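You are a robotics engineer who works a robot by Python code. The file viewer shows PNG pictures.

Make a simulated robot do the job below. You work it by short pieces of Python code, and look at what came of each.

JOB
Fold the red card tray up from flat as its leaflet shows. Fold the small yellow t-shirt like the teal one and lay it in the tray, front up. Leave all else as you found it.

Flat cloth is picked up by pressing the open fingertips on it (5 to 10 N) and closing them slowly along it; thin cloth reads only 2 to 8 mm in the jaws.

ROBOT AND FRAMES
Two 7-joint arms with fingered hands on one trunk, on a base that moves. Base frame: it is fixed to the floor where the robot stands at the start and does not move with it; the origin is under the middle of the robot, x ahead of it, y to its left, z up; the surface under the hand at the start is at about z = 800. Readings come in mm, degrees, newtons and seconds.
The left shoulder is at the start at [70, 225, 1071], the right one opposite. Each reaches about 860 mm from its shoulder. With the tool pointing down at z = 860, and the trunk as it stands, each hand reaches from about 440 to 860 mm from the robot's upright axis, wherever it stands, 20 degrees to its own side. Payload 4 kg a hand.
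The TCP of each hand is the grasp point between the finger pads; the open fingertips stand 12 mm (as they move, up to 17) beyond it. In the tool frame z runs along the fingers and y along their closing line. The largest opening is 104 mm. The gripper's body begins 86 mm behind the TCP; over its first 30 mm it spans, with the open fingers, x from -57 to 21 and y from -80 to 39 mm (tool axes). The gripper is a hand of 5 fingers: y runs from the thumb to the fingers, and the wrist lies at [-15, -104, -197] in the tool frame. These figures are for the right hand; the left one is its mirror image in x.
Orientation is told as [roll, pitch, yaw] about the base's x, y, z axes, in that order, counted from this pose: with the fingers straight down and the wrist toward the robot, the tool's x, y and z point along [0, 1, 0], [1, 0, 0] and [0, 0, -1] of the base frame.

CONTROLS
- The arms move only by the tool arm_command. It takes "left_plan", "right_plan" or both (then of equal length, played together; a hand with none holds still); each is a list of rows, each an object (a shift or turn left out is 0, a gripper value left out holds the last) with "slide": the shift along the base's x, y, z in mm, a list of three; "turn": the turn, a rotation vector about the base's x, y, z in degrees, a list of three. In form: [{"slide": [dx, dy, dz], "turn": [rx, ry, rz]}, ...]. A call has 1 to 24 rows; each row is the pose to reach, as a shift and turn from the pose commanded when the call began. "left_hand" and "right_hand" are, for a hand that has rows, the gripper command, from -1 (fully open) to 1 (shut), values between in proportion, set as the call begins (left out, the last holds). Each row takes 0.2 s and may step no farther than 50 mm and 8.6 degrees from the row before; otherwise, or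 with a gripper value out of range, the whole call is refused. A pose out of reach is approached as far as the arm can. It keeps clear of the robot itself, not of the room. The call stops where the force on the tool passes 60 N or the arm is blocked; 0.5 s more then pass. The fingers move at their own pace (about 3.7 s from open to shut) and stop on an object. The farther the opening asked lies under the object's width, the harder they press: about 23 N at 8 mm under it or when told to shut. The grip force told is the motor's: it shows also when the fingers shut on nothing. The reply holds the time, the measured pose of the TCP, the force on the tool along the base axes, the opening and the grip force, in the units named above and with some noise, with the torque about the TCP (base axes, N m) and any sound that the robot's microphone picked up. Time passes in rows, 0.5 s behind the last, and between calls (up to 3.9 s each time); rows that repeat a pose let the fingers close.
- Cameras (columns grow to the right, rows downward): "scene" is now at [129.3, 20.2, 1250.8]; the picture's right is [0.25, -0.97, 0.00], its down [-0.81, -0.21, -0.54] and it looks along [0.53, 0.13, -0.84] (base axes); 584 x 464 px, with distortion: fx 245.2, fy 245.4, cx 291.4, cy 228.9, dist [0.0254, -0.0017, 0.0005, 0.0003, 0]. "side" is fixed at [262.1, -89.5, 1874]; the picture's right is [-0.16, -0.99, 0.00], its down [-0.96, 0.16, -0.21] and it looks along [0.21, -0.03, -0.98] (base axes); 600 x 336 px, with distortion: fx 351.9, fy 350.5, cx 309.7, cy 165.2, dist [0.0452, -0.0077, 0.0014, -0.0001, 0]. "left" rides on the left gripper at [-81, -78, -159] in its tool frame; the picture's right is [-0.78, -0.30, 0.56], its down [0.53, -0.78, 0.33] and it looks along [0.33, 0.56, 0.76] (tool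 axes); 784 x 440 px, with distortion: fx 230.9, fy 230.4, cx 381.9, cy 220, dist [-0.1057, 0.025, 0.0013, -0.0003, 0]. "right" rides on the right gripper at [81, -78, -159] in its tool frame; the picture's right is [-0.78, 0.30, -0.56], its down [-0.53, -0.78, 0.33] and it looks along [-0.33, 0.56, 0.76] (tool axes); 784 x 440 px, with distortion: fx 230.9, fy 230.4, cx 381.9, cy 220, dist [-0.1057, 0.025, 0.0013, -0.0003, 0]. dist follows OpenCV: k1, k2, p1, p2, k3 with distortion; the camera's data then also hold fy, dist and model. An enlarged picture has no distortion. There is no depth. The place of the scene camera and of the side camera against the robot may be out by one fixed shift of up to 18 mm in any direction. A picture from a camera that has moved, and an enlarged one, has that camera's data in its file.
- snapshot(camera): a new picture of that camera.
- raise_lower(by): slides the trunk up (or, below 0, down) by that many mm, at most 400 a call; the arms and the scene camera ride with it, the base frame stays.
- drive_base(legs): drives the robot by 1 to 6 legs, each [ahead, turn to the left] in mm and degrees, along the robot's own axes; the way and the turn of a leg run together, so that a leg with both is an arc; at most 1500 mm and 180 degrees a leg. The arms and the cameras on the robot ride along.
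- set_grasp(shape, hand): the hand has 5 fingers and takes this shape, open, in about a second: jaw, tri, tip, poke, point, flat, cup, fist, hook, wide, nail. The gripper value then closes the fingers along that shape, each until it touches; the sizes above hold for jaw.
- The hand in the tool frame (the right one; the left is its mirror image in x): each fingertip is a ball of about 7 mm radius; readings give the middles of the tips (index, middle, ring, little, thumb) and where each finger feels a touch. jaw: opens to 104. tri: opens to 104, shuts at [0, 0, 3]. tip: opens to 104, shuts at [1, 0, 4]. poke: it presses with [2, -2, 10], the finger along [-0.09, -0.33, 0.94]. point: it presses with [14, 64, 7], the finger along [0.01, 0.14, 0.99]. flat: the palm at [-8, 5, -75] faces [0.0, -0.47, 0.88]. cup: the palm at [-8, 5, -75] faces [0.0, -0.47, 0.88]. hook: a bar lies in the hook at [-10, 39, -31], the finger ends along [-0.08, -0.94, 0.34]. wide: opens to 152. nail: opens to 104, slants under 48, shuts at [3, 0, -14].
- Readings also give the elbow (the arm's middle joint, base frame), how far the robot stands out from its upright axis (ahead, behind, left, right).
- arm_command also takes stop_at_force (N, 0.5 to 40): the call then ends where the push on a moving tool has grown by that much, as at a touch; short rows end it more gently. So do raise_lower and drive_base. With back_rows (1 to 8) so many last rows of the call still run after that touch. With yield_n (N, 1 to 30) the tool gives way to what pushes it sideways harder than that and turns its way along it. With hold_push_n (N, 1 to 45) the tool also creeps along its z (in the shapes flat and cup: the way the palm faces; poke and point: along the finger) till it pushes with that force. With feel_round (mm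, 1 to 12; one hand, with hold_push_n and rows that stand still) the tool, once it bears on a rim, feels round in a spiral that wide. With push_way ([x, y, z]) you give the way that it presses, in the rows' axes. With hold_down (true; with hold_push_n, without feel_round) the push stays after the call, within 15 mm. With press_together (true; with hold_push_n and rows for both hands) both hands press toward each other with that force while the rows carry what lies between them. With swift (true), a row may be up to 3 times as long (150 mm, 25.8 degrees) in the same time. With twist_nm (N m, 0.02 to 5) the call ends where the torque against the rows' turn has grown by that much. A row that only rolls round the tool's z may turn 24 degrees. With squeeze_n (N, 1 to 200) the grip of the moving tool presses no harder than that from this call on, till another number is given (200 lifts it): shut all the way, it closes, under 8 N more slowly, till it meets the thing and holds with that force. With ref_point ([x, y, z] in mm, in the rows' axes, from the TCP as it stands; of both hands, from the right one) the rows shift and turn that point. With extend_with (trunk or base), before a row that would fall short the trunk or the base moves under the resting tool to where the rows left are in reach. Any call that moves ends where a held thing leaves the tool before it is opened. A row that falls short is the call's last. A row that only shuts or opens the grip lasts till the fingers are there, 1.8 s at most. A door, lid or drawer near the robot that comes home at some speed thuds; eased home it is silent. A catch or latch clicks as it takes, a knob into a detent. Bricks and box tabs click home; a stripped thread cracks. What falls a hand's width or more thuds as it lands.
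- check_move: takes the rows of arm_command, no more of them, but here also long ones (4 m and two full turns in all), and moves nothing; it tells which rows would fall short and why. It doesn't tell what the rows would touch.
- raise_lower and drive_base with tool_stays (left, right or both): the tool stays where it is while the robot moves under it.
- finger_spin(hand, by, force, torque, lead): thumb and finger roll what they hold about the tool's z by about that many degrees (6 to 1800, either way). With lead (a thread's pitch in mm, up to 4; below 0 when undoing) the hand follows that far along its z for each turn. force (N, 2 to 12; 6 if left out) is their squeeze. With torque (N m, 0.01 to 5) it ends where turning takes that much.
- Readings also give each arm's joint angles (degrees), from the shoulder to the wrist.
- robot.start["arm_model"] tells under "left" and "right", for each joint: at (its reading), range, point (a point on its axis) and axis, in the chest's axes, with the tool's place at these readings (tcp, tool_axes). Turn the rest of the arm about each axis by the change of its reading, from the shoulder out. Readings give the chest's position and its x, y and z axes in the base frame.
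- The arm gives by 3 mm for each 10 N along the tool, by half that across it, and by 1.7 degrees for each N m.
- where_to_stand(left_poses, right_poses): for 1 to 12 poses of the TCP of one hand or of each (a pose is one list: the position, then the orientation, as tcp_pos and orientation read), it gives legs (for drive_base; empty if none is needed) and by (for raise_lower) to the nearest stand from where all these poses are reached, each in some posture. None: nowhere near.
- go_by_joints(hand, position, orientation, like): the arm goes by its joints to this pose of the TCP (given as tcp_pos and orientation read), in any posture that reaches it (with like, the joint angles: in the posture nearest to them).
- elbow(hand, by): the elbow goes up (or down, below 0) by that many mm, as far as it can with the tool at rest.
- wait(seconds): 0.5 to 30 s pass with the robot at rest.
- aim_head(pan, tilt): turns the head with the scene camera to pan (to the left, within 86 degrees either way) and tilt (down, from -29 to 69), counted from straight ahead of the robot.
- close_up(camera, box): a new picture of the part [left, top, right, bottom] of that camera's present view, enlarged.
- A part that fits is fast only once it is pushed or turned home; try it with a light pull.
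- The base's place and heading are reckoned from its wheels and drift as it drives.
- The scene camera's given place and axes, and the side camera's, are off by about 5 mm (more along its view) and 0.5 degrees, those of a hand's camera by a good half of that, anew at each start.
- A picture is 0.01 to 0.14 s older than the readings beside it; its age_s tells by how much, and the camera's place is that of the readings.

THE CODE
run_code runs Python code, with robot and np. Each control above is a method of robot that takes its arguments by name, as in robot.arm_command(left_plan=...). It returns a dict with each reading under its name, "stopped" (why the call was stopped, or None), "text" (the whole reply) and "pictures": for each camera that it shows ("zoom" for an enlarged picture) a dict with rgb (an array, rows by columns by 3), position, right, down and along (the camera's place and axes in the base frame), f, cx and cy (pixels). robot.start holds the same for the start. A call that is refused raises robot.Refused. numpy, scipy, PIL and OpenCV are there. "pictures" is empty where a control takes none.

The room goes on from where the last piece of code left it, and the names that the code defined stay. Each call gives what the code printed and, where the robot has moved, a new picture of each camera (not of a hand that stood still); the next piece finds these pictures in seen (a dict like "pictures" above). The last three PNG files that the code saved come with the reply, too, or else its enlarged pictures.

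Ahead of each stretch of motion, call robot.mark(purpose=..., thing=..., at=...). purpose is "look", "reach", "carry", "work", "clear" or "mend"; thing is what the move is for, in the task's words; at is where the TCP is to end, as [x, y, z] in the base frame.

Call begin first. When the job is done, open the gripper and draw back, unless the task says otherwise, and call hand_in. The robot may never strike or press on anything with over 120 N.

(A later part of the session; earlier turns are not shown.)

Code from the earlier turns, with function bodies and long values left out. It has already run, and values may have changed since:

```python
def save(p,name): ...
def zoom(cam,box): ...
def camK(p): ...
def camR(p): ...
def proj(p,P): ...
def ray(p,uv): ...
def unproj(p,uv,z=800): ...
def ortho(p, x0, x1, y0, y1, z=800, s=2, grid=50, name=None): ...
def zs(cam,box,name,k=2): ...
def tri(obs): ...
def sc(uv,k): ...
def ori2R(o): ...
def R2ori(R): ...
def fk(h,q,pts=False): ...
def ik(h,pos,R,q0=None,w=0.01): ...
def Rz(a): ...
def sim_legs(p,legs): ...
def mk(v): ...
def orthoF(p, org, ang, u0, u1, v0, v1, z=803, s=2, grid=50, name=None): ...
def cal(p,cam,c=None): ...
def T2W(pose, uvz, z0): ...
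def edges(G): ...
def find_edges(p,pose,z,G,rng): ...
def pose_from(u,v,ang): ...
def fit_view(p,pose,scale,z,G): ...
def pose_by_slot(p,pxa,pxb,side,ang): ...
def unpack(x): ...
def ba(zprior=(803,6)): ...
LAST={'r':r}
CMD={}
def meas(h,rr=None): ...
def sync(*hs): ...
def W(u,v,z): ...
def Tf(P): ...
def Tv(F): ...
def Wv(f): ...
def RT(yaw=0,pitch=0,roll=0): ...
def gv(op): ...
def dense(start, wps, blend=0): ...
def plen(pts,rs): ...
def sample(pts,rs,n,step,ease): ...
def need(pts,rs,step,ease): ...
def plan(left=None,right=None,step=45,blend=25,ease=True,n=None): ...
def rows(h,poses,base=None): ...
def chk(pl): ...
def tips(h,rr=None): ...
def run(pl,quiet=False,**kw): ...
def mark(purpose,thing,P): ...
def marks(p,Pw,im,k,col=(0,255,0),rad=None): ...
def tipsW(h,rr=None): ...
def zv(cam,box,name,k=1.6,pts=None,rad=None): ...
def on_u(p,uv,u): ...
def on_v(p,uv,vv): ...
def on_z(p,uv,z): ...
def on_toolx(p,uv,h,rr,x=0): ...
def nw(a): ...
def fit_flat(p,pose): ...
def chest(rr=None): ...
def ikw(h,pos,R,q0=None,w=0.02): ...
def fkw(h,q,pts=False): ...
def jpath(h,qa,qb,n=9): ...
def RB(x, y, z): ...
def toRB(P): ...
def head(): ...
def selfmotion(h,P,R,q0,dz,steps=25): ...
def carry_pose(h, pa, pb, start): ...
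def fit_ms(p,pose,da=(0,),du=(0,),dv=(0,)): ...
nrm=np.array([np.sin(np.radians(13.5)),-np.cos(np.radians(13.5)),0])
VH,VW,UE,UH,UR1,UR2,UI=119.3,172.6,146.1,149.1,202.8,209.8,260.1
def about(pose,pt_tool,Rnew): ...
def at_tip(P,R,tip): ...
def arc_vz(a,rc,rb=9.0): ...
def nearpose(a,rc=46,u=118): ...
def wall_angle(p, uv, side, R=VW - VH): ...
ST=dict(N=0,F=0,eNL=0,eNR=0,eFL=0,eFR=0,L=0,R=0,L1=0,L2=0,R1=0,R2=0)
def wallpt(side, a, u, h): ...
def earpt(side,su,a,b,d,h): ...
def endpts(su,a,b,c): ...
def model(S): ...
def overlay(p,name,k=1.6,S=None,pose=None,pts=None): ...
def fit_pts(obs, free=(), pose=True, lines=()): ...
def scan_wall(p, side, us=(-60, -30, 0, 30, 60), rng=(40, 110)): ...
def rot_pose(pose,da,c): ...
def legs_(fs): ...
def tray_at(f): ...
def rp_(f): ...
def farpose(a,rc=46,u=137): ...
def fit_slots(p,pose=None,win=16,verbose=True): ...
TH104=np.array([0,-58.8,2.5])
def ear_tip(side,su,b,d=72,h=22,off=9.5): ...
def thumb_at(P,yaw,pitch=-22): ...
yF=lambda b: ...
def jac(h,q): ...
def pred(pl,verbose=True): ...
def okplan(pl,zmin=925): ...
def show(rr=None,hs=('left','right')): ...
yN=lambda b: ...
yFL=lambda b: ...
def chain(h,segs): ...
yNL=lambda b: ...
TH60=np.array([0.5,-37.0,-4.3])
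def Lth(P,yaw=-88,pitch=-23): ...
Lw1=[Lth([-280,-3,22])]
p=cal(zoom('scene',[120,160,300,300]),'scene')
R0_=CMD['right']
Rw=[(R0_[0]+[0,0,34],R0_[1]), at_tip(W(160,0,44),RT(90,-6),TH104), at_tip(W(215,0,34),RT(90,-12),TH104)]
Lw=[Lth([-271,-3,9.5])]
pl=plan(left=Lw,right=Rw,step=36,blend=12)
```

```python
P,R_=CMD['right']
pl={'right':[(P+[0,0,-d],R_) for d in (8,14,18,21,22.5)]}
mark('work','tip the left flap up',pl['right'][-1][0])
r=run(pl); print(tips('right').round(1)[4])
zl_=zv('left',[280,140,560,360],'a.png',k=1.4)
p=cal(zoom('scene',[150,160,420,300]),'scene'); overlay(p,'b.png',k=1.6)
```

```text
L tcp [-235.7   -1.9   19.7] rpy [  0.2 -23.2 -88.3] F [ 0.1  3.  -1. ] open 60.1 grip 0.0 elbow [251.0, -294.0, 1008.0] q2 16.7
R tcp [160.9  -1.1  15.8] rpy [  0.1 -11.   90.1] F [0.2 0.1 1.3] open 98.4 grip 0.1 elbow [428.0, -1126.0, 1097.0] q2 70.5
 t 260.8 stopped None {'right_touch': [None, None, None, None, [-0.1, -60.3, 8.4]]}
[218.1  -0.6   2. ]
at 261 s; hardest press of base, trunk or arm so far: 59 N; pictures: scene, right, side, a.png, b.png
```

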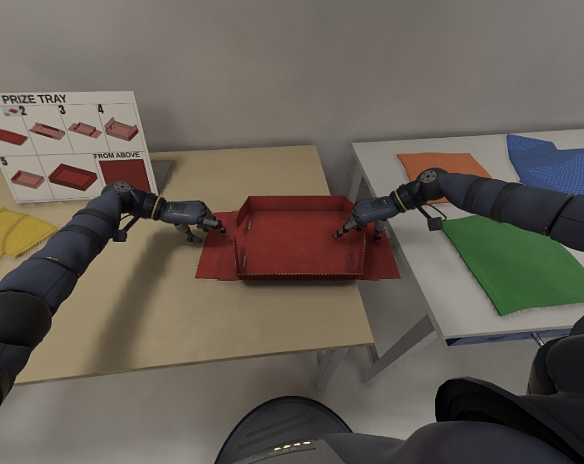

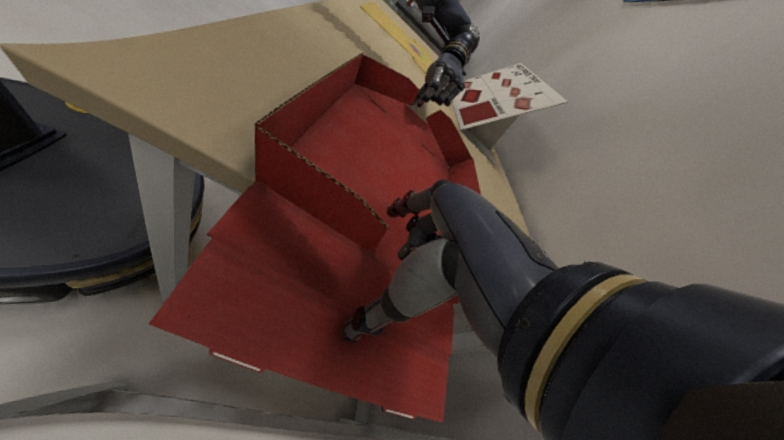

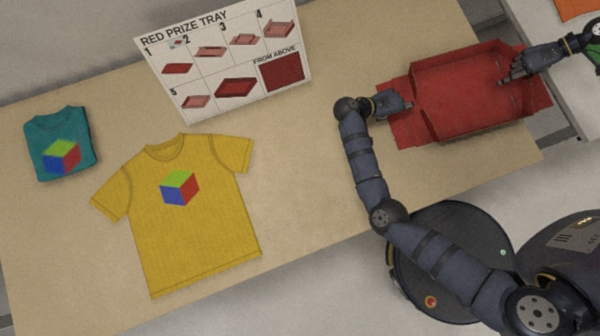

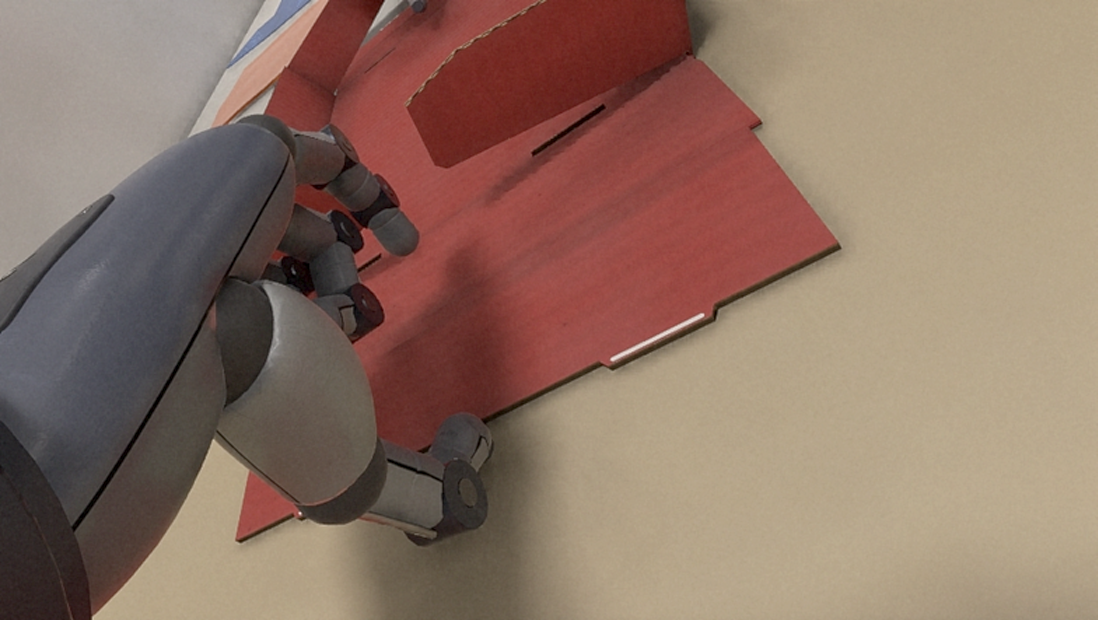

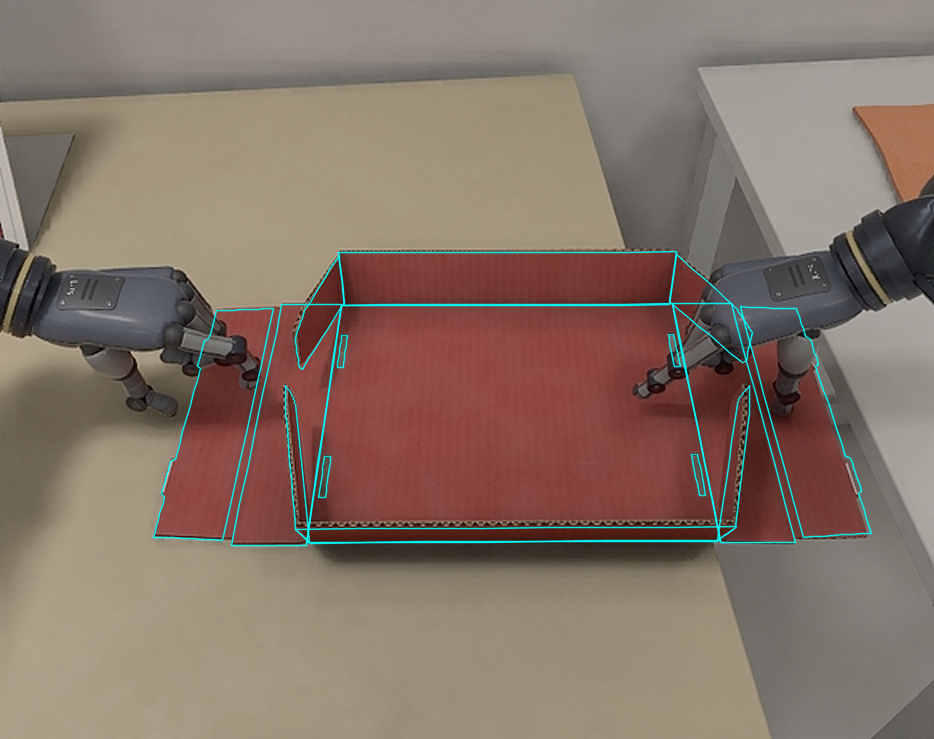

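```python
print('corner',on_u(zl_,sc((837,243),1.4),-260.1))
P,R_=CMD['right']
pl={'right':[(P+[0,0,-d],R_) for d in (2.5,4.5,6)]}
r=run(pl); print(tips('right').round(1)[4])
zl_=zv('left',[280,140,560,360],'a.png',k=1.4)
```

```text
corner [-260.1        -111.01344643    0.78744408]
L tcp [-235.7   -1.9   19.6] rpy [  0.2 -23.2 -88.3] F [ 0.1  3.  -1. ] open 60.1 grip 0.1 elbow [251.0, -294.0, 1008.0] q2 16.7
R tcp [160.8  -1.3   9.9] rpy [  0.1 -11.   90.1] F [0.1 0.2 1.2] open 96.5 grip 0.1 elbow [428.0, -1125.0, 1095.0] q2 70.1
 t 261.7 stopped None {'right_touch': [None, None, None, None, [-0.1, -60.1, 7.7]]}
[219.1  -1.1  -3.1]
at 262 s; hardest press of base, trunk or arm so far: 59 N; pictures: scene, right, side, a.png
```

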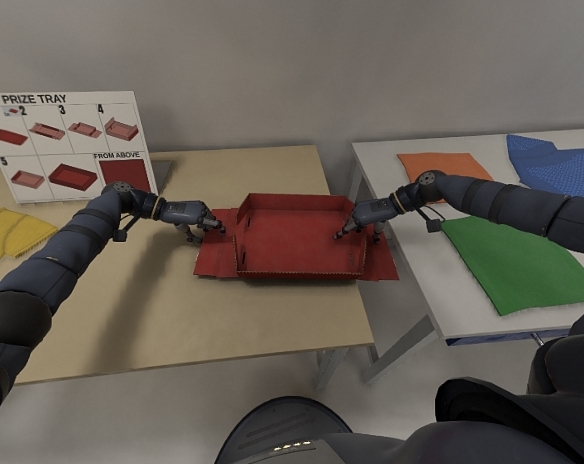

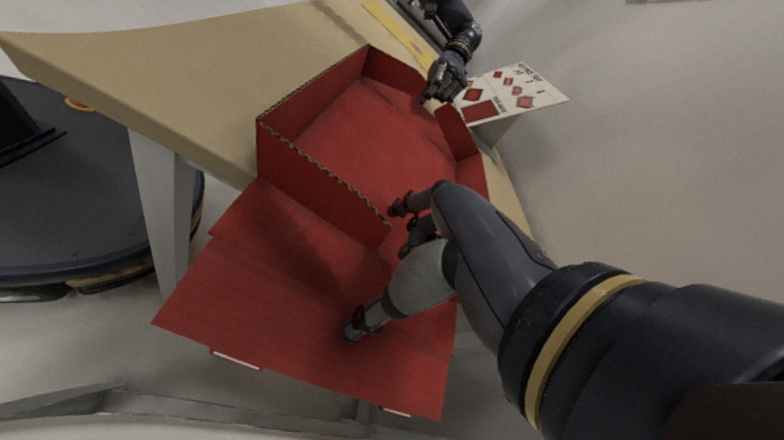

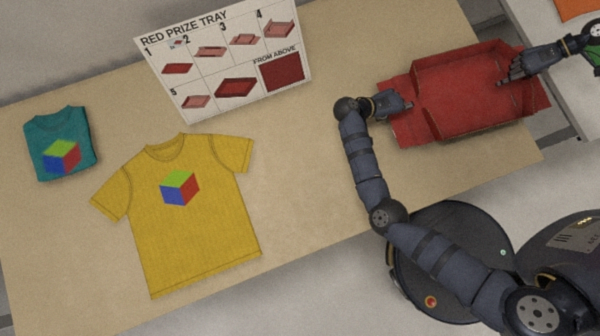

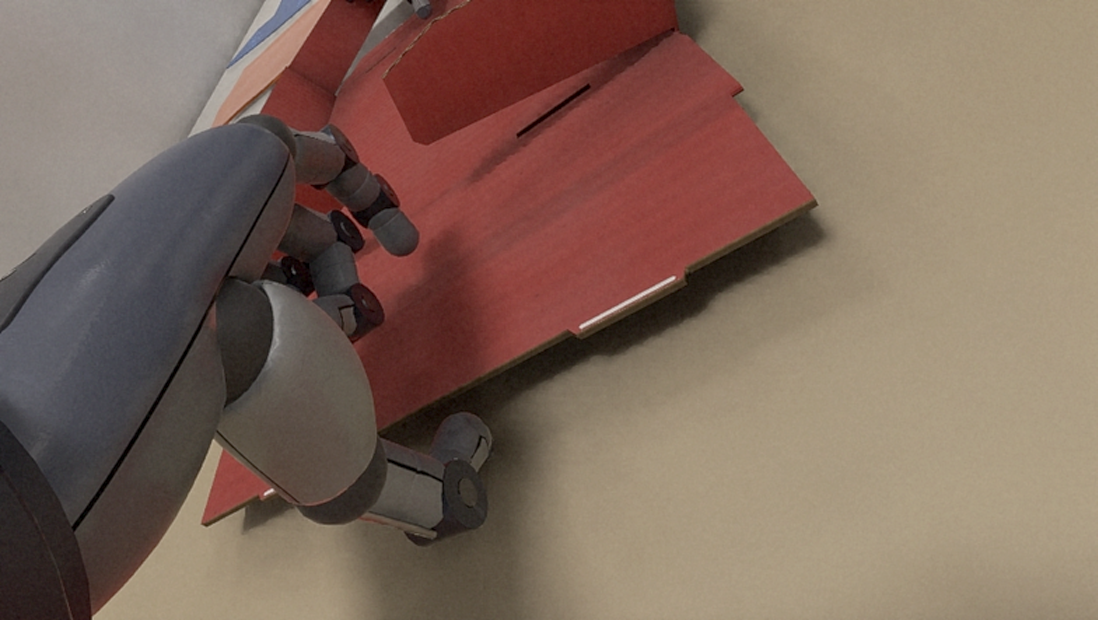

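```python
c1=on_u(zl_,sc((816,201),1.4),-259.5); c2=on_u(zl_,sc((202,522),1.4),-259.5); print(c1,c2)
if min(c1[2],c2[2])>15:
    pl=plan(left=[Lth([-247,-3,9])],step=10,ease=False)
    mark('reach','under the left end flap',pl['left'][-1][0]); r=run(pl); print(tips('left').round(1)[[0,4]])
    zl_=zv('left',[280,140,560,360],'a.png',k=1.4)
```

```text
[-259.5        -111.24625936   16.392042  ] [-259.5         113.13600476   17.64055287]
L tcp [-210.9   -2.4   18.8] rpy [  0.2 -23.2 -88.3] F [-1.3  2.  -3.6] open 60.1 grip 0.1 elbow [251.9, -296.0, 1005.0] q2 16.3
R tcp [160.9  -1.3   9.6] rpy [  0.1 -11.   90.1] F [ 0.4 -0.1  0.4] open 94.4 grip 0.0 elbow [428.0, -1125.0, 1095.0] q2 70.1
 t 264.4 stopped None {'right_touch': [None, None, None, None, [-0.5, -61.9, 7.0]]}
[[-178.7   -1.9   36.3]
 [-248.9   -3.6    8.5]]
at 265 s; hardest press of base, trunk or arm so far: 59 N; pictures: scene, left, side, a.png
```

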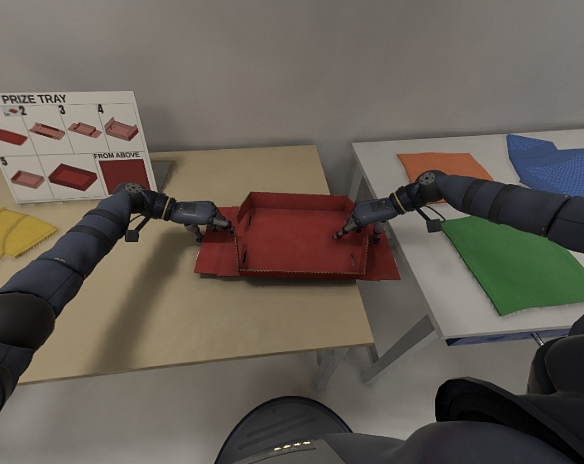

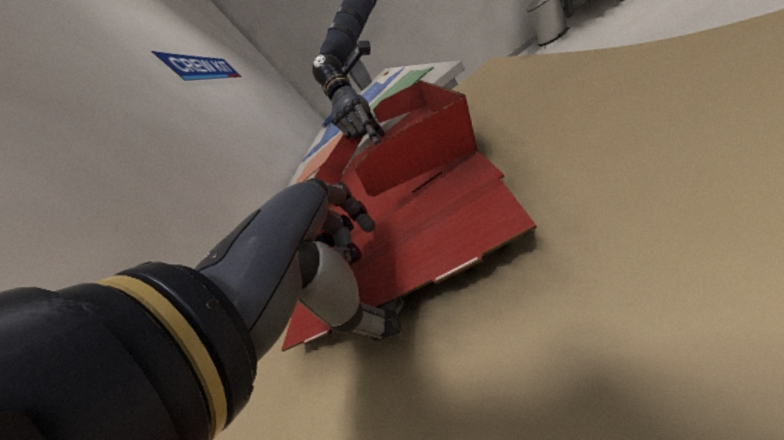

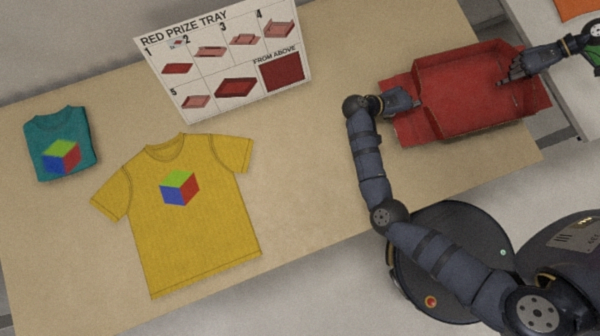

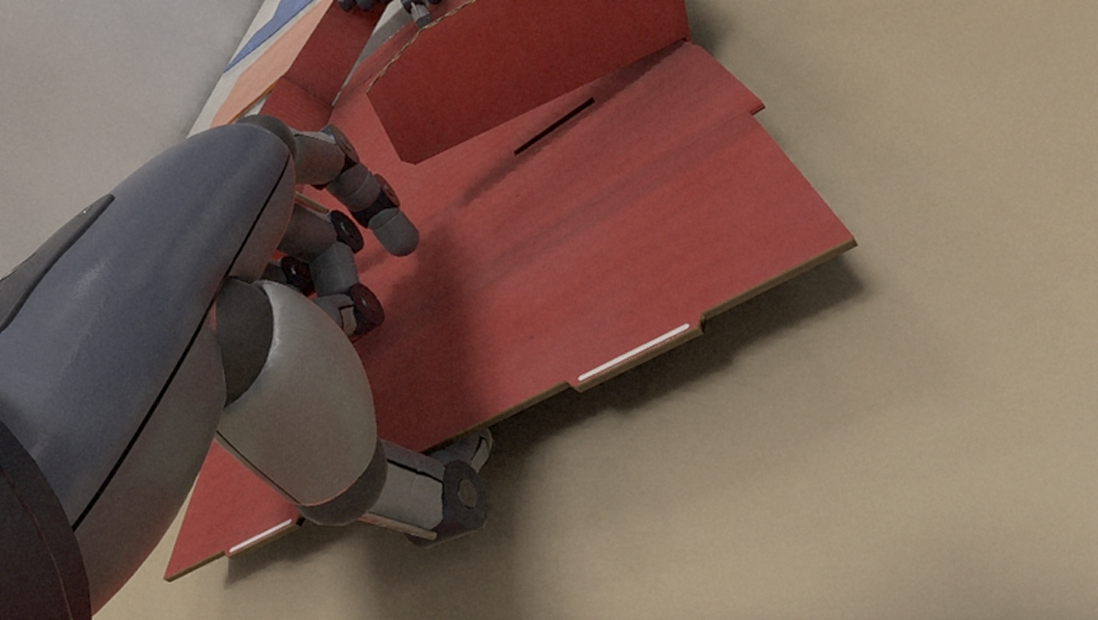

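```python
zs_=cal(zoom('scene',[180,160,420,330]),'scene'); overlay(zs_,'b.png',k=1.6)
for uv in ((855,241),(164,579)):
    print([on_z(zl_,sc(uv,1.4),z).round(1) for z in (17,20,23)])
```

```text
[array([-251. , -111.7,   17. ]), array([-253.4, -111.1,   20. ]), array([-255.8, -110.6,   23. ])]
[array([-250.4,  126.9,   17. ]), array([-252.8,  121.4,   20. ]), array([-255.3,  115.9,   23. ])]
at 267 s; hardest press of base, trunk or arm so far: 59 N; pictures: b.png
```

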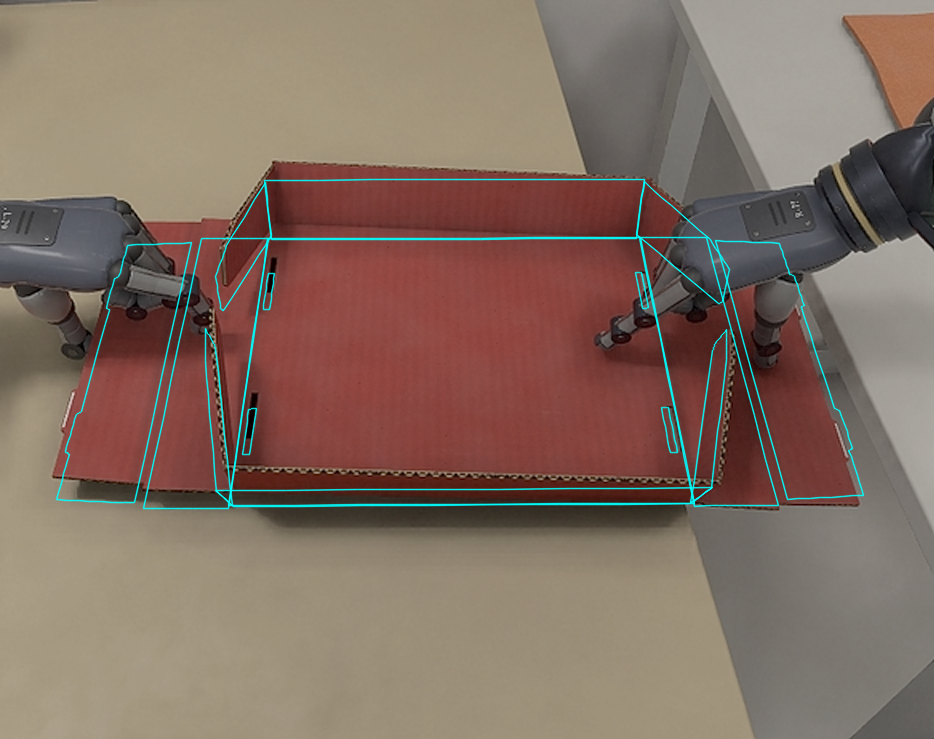

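```python
P,R_=CMD['right']
Rw=[(P+[0,0,20],R_), (W(100,0,32),RT(90,-5)), (W(50,0,24),RT(90,0)), (W(48,0,12),RT(90,0))]
pl=plan(right=Rw,step=32,blend=10); print(len(pl['right']),okplan(pl))
mark('reach','tray base, to hold it down',W(48,0,8))
r=run(pl,quiet=True); print(r['stopped'])
if not r['stopped']:
    mark('work','hold the tray base down',W(48,0,8))
    r=robot.arm_command(right_plan=[{'slide':[0,0,-3]}]*5,hold_push_n=20,hold_down=True); LAST['r']=r; sync('right'); show(r)
zs_=cal(zoom('scene',[180,160,420,330]),'scene'); TP=fit_slots(zs_); overlay(zs_,'b.png',k=1.6)
zl_=zv('left',[280,140,560,360],'a.png',k=1.4); print(tips('left').round(1)[[0,4]])
```

```text
forecast right elbow z min/max 1091.0 1101.0 end [  481. -1057.  1091.] q2 max 71.0 q end [ 70.  56. -88.  93. 106. -48. -51.]
6 True
None
L tcp [-211.1   -4.    19.8] rpy [  0.3 -23.3 -88.4] F [-0.6  2.3 -3.9] open 60.4 grip 0.1 elbow [252.0, -297.0, 1005.0] q2 16.2
R tcp [45.7  0.5  7.1] rpy [-0.3 -0.4 90.1] F [ 1.6 -0.5 18.9] open 102.0 grip 0.0 elbow [481.0, -1055.0, 1087.0] q2 55.4
 t 272.2 stopped None {'left_touch': [None, None, None, None, [0.9, -39.8, -17.6]], 'right_still pressing with': 20, 'right_touch': [[0.3, 57.0, 6.8], None, None, None, [0.4, -62.2, 6.0]]}
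slots 4 shift [3.5 0.1] 0.04 res 0.3
[[-182.4   -3.5   37.4]
 [-252.5   -5.     9.5]]
at 272 s; hardest press of base, trunk or arm so far: 59 N; pictures: scene, right, side, b.png, a.png
```

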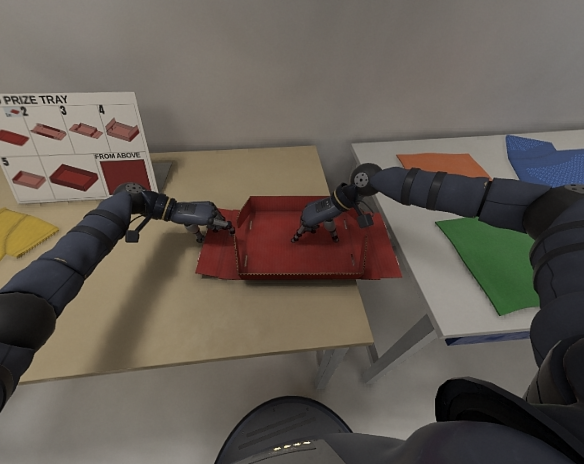

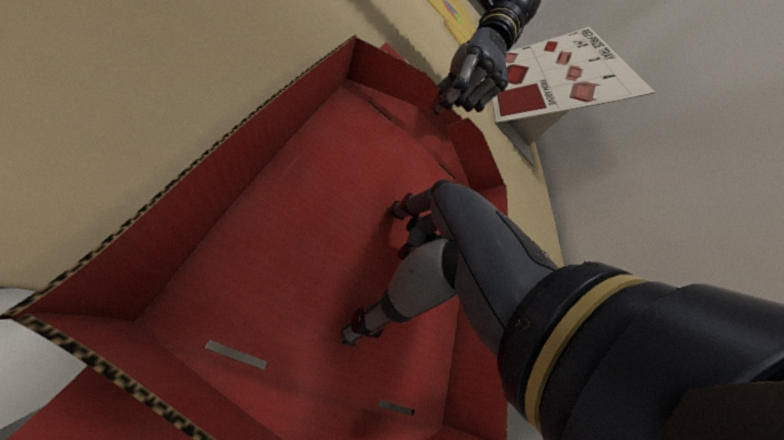

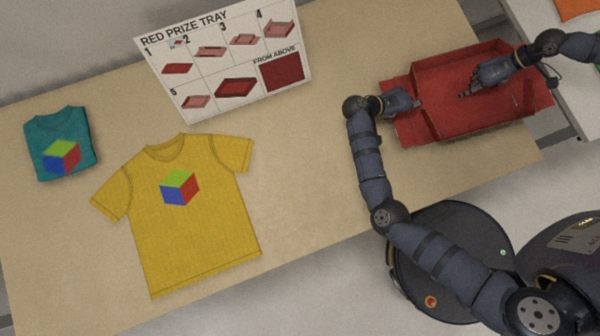

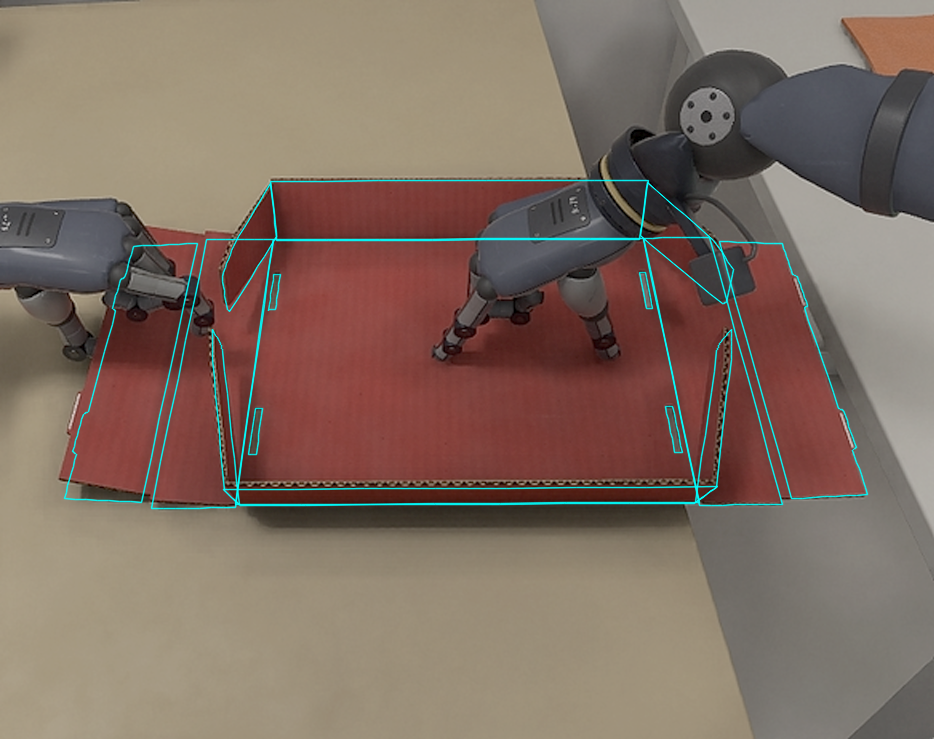

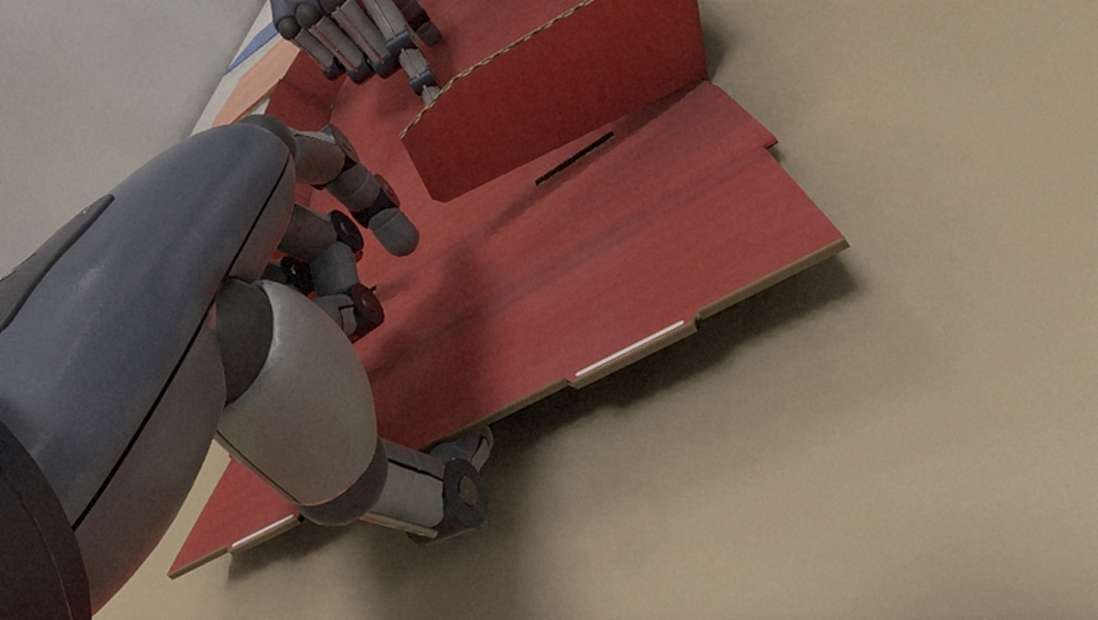

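```python
def Lflap(a,v=-4):
    rc=float(np.interp(a,[10,40,100],[103,100,99])); d,z=arc_vz(a,rc,8.5)
    return Lth([-UH-d-(-2.0),v,z],pitch=float(np.interp(a,[10,100],[-23,-12])))
print([Tf(Lflap(a)[0]+Lflap(a)[1]@TH60).round(1) for a in (10,12,20,50,100)])
pl=plan(left=[Lflap(a) for a in range(16,101,7)],step=17,blend=3); print(len(pl['left']))
mark('work','left end wall of the tray',pl['left'][-1][0])
if okplan(pl): r=run(pl)
ST['L']=92; ST['L1']=6; ST['L2']=6; ST['eNL']=92; ST['eFL']=92
zs_=cal(zoom('scene',[180,160,420,330]),'scene'); overlay(zs_,'b.png',k=1.6)
zr_=zv('right',[280,0,560,160],'a.png',k=1.4); print(tips('left').round(1)[[0,4]])
```

```text
[array([-250. ,   -4. ,    8.3]), array([-249.4,   -4. ,   11.9]), array([-245.9,   -4. ,   25.7]), array([-217.8,   -4. ,   69.8]), array([-138.3,   -4. ,   97.8])]
11
 forecast left elbow z min/max 1009.0 1046.0 end [ 285. -316. 1046.] q2 max 18.0 q end [ 68.  11. -65.  63. 104. -72. -63.]
L tcp [-102.    -5.   102.2] rpy [  0.1 -12.1 -88.3] F [-4.8  0.5 -0.4] open 60.2 grip 0.0 elbow [286.0, -315.0, 1043.0] q2 11.1
R tcp [42.2  0.6  7.2] rpy [-0.3 -0.2 90. ] F [ 2.6 -0.8 19.3] open 102.0 grip 0.0 elbow [481.0, -1054.0, 1087.0] q2 55.4
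 t 274.9 stopped None {'left_touch': [None, None, None, None, [-1.3, -32.2, -3.3]], 'right_still pressing with': 20, 'right_touch': [[-0.2, 56.6, 6.9], None, None, None, [-0.3, -61.5, 5.5]]}
[[ -67.    -4.3  113.2]
 [-141.2   -6.2   99.4]]
at 275 s; hardest press of base, trunk or arm so far: 59 N; pictures: scene, left, side, b.png, a.png
```

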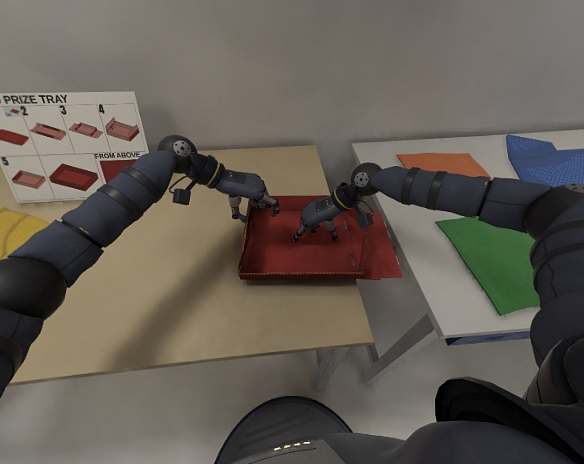

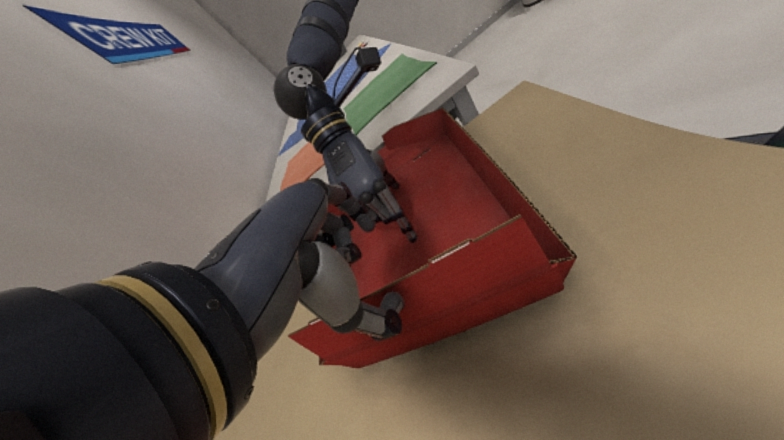

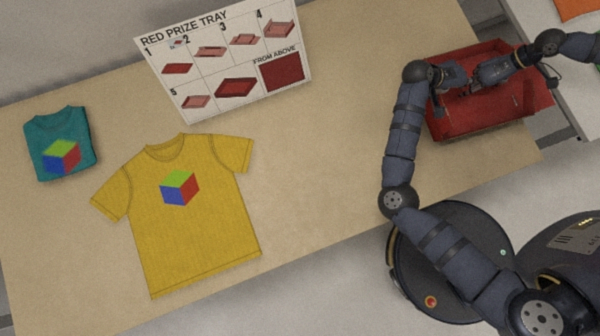

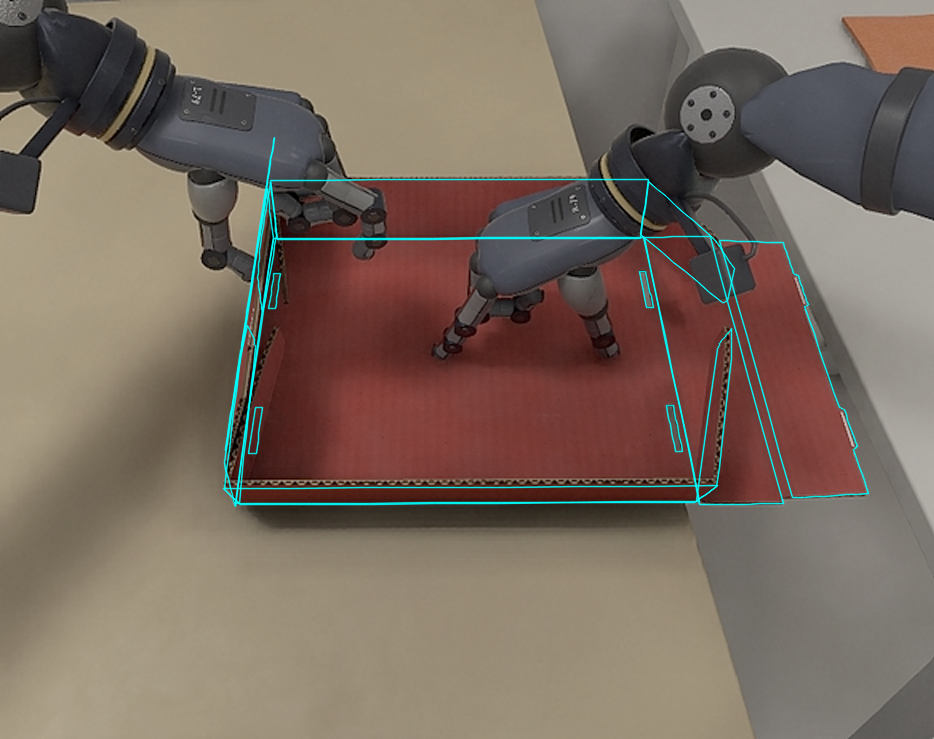

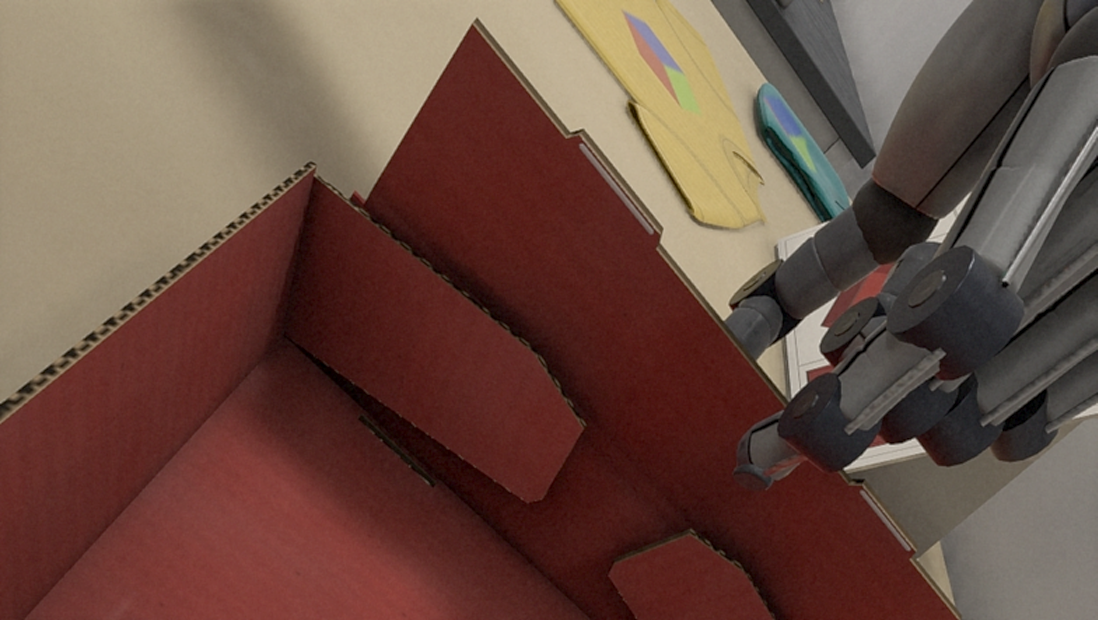

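```python
def Lflap2(a,rc,pitch):
    d,z=arc_vz(a,rc,8.5); return Lth([-UH-d+2,-4,z],pitch=pitch)
Lw=[Lflap(a) for a in (90,78,66,55)]+[Lflap2(46,104,-18),Lflap2(45,125,-15),Lflap2(52,150,-10),Lth([-215,-4,150],pitch=-4)]
pl=plan(left=Lw,step=26,blend=8); print(len(pl['left']))
mark('clear','left end wall of the tray',pl['left'][-1][0])
if okplan(pl):
    r=run(pl,quiet=True); print(r['stopped'])
    if not r['stopped']:
        r=robot.set_grasp(shape='jaw',hand='left'); LAST['r']=r; show(r)
ST['L']=55; ST['L1']=1; ST['L2']=1; ST['eNL']=80; ST['eFL']=80
zs_=cal(zoom('scene',[150,130,420,330]),'scene'); overlay(zs_,'b.png',k=1.6)
for uvz in ((262,-133,0),(276,-153,0),(290,-173,0)): print(uvz, 1058-W(*uvz)@nrm, W(*uvz)@nrm-909)
```

```text
9
 forecast left elbow z min/max 1027.0 1084.0 end [ 277. -283. 1084.] q2 max 20.0 q end [ 75.  17. -64.  65. 103. -81. -60.]
None
L tcp [-178.2   -3.6  147.6] rpy [  0.2  -4.1 -88.1] F [-0.9 -0.3 -0.2] open 93.4 grip 0.0 elbow [279.0, -283.0, 1081.0] q2 16.7
R tcp [41.3  0.6  7.6] rpy [-0.3 -0.6 89.9] F [ 0.3  0.3 19.2] open 95.6 grip 0.2 elbow [481.0, -1055.0, 1086.0] q2 55.4
 t 279.1 stopped None {'right_still pressing with': 20, 'right_touch': [[2.8, 59.8, 8.4], None, None, None, [-0.1, -61.0, 5.5]]}
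(262, -133, 0) 28.396400018506483 120.60359998149352
(276, -153, 0) 16.35486298927708 132.64513701072292
(290, -173, 0) 4.313325960047678 144.68667403995232
at 280 s; hardest press of base, trunk or arm so far: 59 N; pictures: scene, right, left, side, b.png
```

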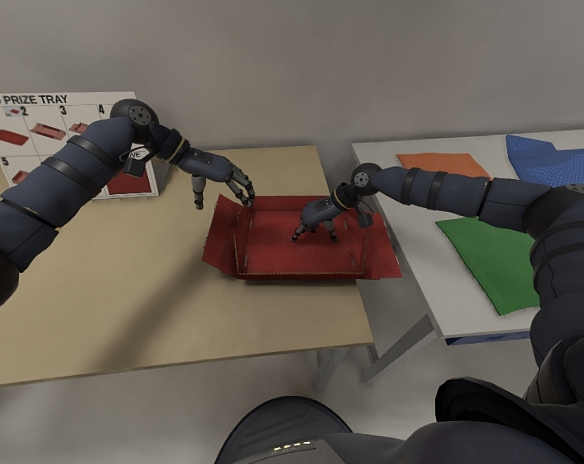

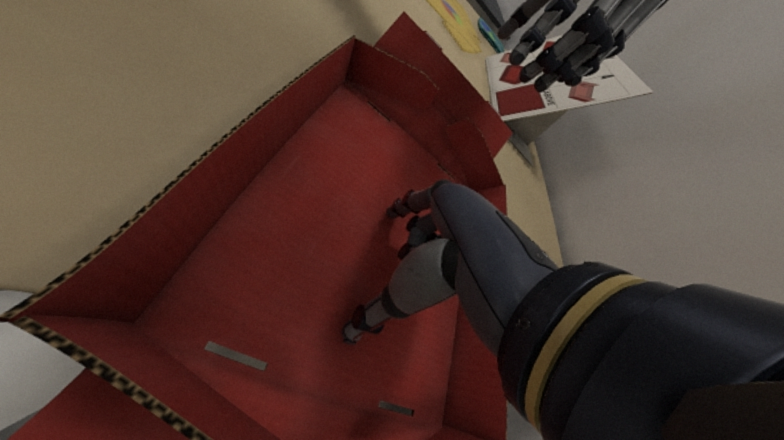

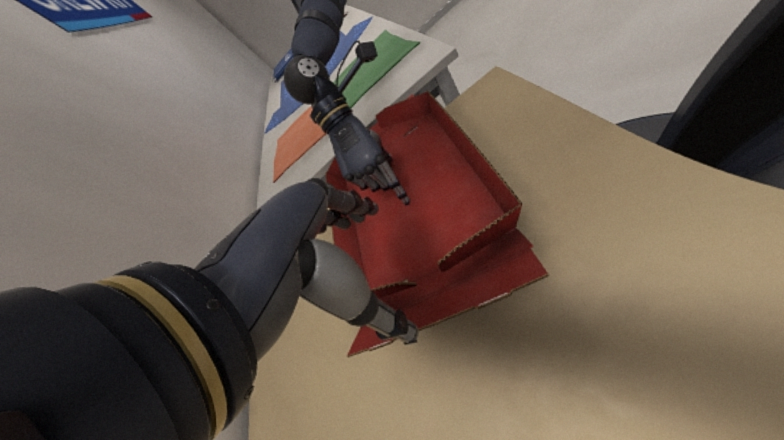

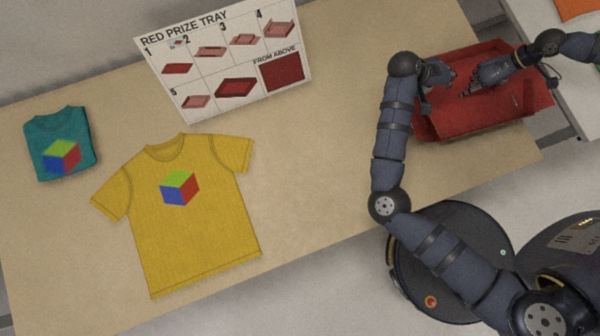

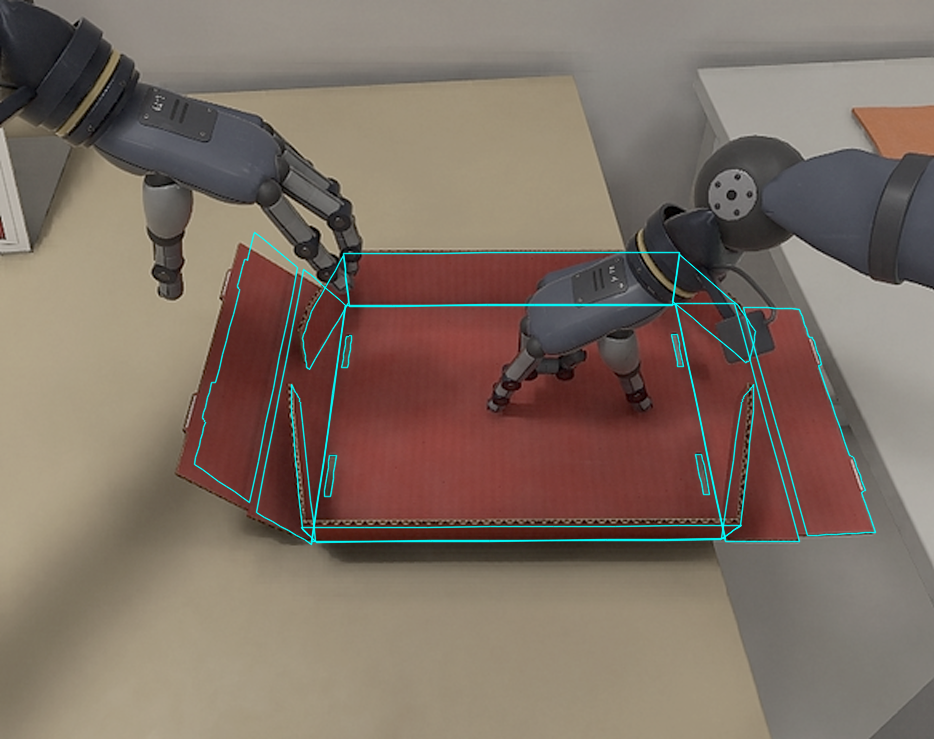

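```python
ST['L']=44
def Rth(P,yaw=25,pitch=-23): return at_tip(W(*P),RT(yaw,pitch),np.array([-0.5,-37.0,-4.3]))
sync('right'); P,R_=CMD['right']
Rw=[(P+[0,0,60],R_), (W(110,-20,112),RT(72,-10)), Rth([235,-110,100],42,-20), Rth([254,-134,70]), Rth([253,-133,18])]
Lw=[(W(-120,-2,142),RT(-86,-2)), (W(-64,0,115),RT(-84,0)), (W(-60,0,70),RT(-84,0)), (W(-60,0,16),RT(-84,0))]
pl=plan(left=Lw,right=Rw,step=42,blend=20); print(len(pl['left']),okplan(pl))
for (Pl,Rl_),(Pr,Rr2) in zip(pl['left'],pl['right']): print(Tf(Pl+Rl_@[0,-60,2]).round(),Tf(Pl+Rl_@[0,60,2]).round(),Tf(Pr+Rr2@[0,55,2]).round(),Tf(Pr+Rr2@[0,-50,2]).round())
```

```text
forecast left elbow z min/max 1031.0 1083.0 end [ 304. -366. 1031.] q2 max 16.0 q end [ 66.   2. -73.  56.  91. -65. -55.]
 forecast right elbow z min/max 1071.0 1191.0 end [  181. -1209.  1071.] q2 max 123.0 q end [ 116.  123. -147.  131.   19.  -17.   40.]
13 True
[-227.   -5.  141.] [-108.   -1.  149.] [-14.   1.  28.] [91.  1. 27.]
[-209.   -6.  140.] [-90.   1. 146.] [-9.  0. 67.] [96. -2. 65.]
[-191.   -6.  138.] [-71.   2. 143.] [16. -1. 89.] [120. -15.  81.]
[-173.   -6.  134.] [-54.   3. 138.] [ 43.  -2. 109.] [144. -28.  94.]
[-157.   -6.  128.] [-37.   4. 130.] [ 70.  -7. 120.] [166. -45. 100.]
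[-140.   -6.  120.] [-21.   5. 121.] [ 97. -16. 122.] [187. -65.  97.]
[-127.   -6.  108.] [ -7.   6. 109.] [125. -26. 123.] [207. -84.  94.]
[-122.   -6.   91.] [-2.  6. 91.] [153. -36. 125.] [ 227. -104.   92.]
[-120.   -6.   73.] [-1.  6. 73.] [179. -45. 123.] [ 243. -120.   86.]
[-120.   -6.   54.] [-0.  6. 54.] [197. -50. 112.] [ 250. -132.   73.]
[-120.   -6.   36.] [-0.  6. 36.] [215. -55.  95.] [ 257. -142.   54.]
[-120.   -6.   21.] [-0.  6. 21.] [216. -55.  64.] [ 257. -142.   23.]
[-120.   -6.   14.] [-0.  6. 14.] [216. -54.  48.] [ 257. -142.    7.]
at 282 s; hardest press of base, trunk or arm so far: 59 N; pictures: scene, right, side
```

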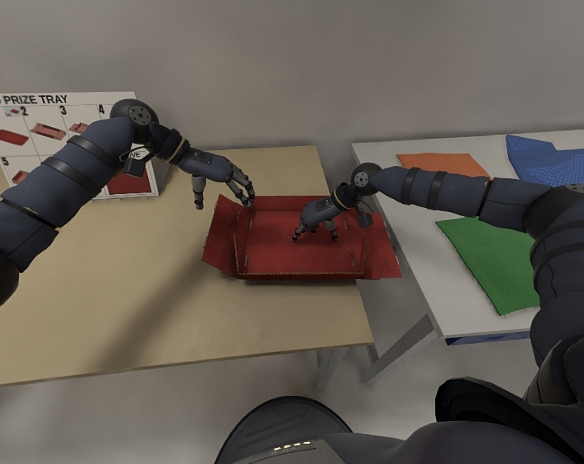

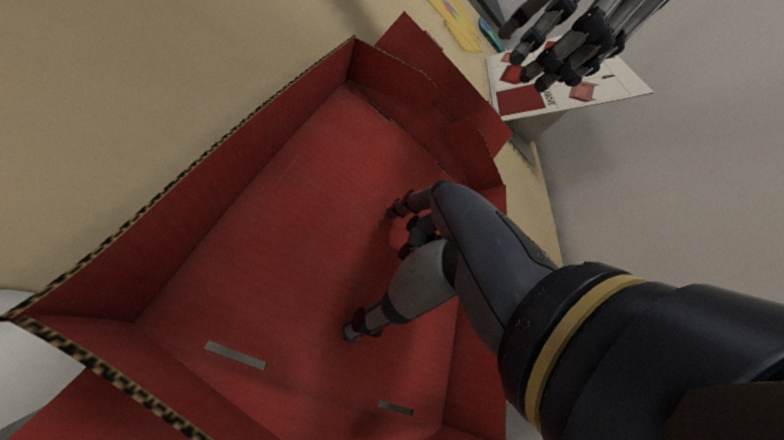

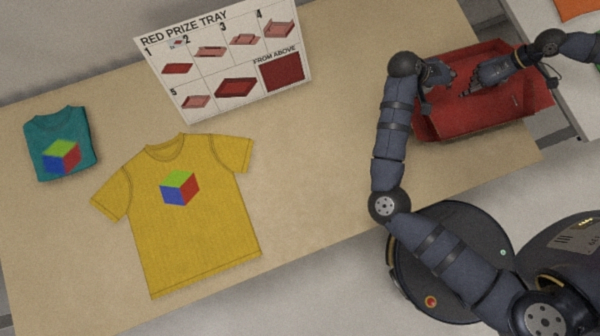

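```python
def Rflap(a,yaw,rc=86,v=-104,pitch=-23):
    d,z=arc_vz(a,rc,8.5); return Rth([UH+d-1,v,z],yaw,pitch)
for y0 in (35,42,50):
    dr=np.array([np.sin(np.radians(y0)),-np.cos(np.radians(y0)),0]); E=np.array([234,-104,-16.]); S_=E+dr*27/np.cos(np.radians(y0))
    Rw=[(P+[0,0,60],R_), (W(110,-20,112),RT(78,-10)), Rth([225,-105,100],y0+12,-20), Rth(S_+[0,0,80],y0), Rth(S_,y0), Rth(E,y0)]
    Rw+=[Rflap(a,np.interp(a,[0,100],[y0,70]),pitch=np.interp(a,[0,100],[-23,-12])) for a in range(0,101,20)]
    print(y0,'start',S_.round(),'clear knuckle',1058-W(*(S_+25*dr))@nrm,'prox',1058-W(*(S_+45*dr))@nrm)
    pl=plan(right=Rw,step=42,blend=5); okplan(pl)
    pl=plan(right=Rw[:5],step=42,blend=5); pred(pl)
```

```text
35 start [ 253. -131.  -16.] clear knuckle 24.926274339835118 prox 15.059039862988584
 forecast right elbow z min/max 1096.0 1227.0 end [  365. -1178.  1146.] q2 max 108.0 q end [ 62.  87. -82. 125. 100. -29. -30.]
 forecast right elbow z min/max 1096.0 1234.0 end [  322. -1199.  1180.] q2 max 109.0 q end [ 33.  97. -90. 122. 104.  25. -34.]
42 start [ 258. -131.  -16.] clear knuckle 16.987111509744636 prox 5.07332772093514
 forecast right elbow z min/max 1097.0 1185.0 end [  365. -1178.  1146.] q2 max 112.0 q end [ 61.  87. -81. 125. 100. -29. -30.]
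 forecast right elbow z min/max 1096.0 1187.0 end [  229. -1215.  1101.] q2 max 113.0 q end [ 112.  113. -147.  119.  142.   -6.  -86.]
50 start [ 266. -131.  -16.] clear knuckle 6.506362807141386 prox -7.527195395015042
 forecast right elbow z min/max 1096.0 1185.0 end [  366. -1178.  1149.] q2 max 109.0 q end [ 70.  87. -90. 125. 101. -28. -30.]
 forecast right elbow z min/max 1096.0 1185.0 end [  250. -1215.  1118.] q2 max 109.0 q end [ 107.  108. -147.  115.  164.  -15. -109.]
at 286 s; hardest press of base, trunk or arm so far: 59 N; pictures: scene, side
```

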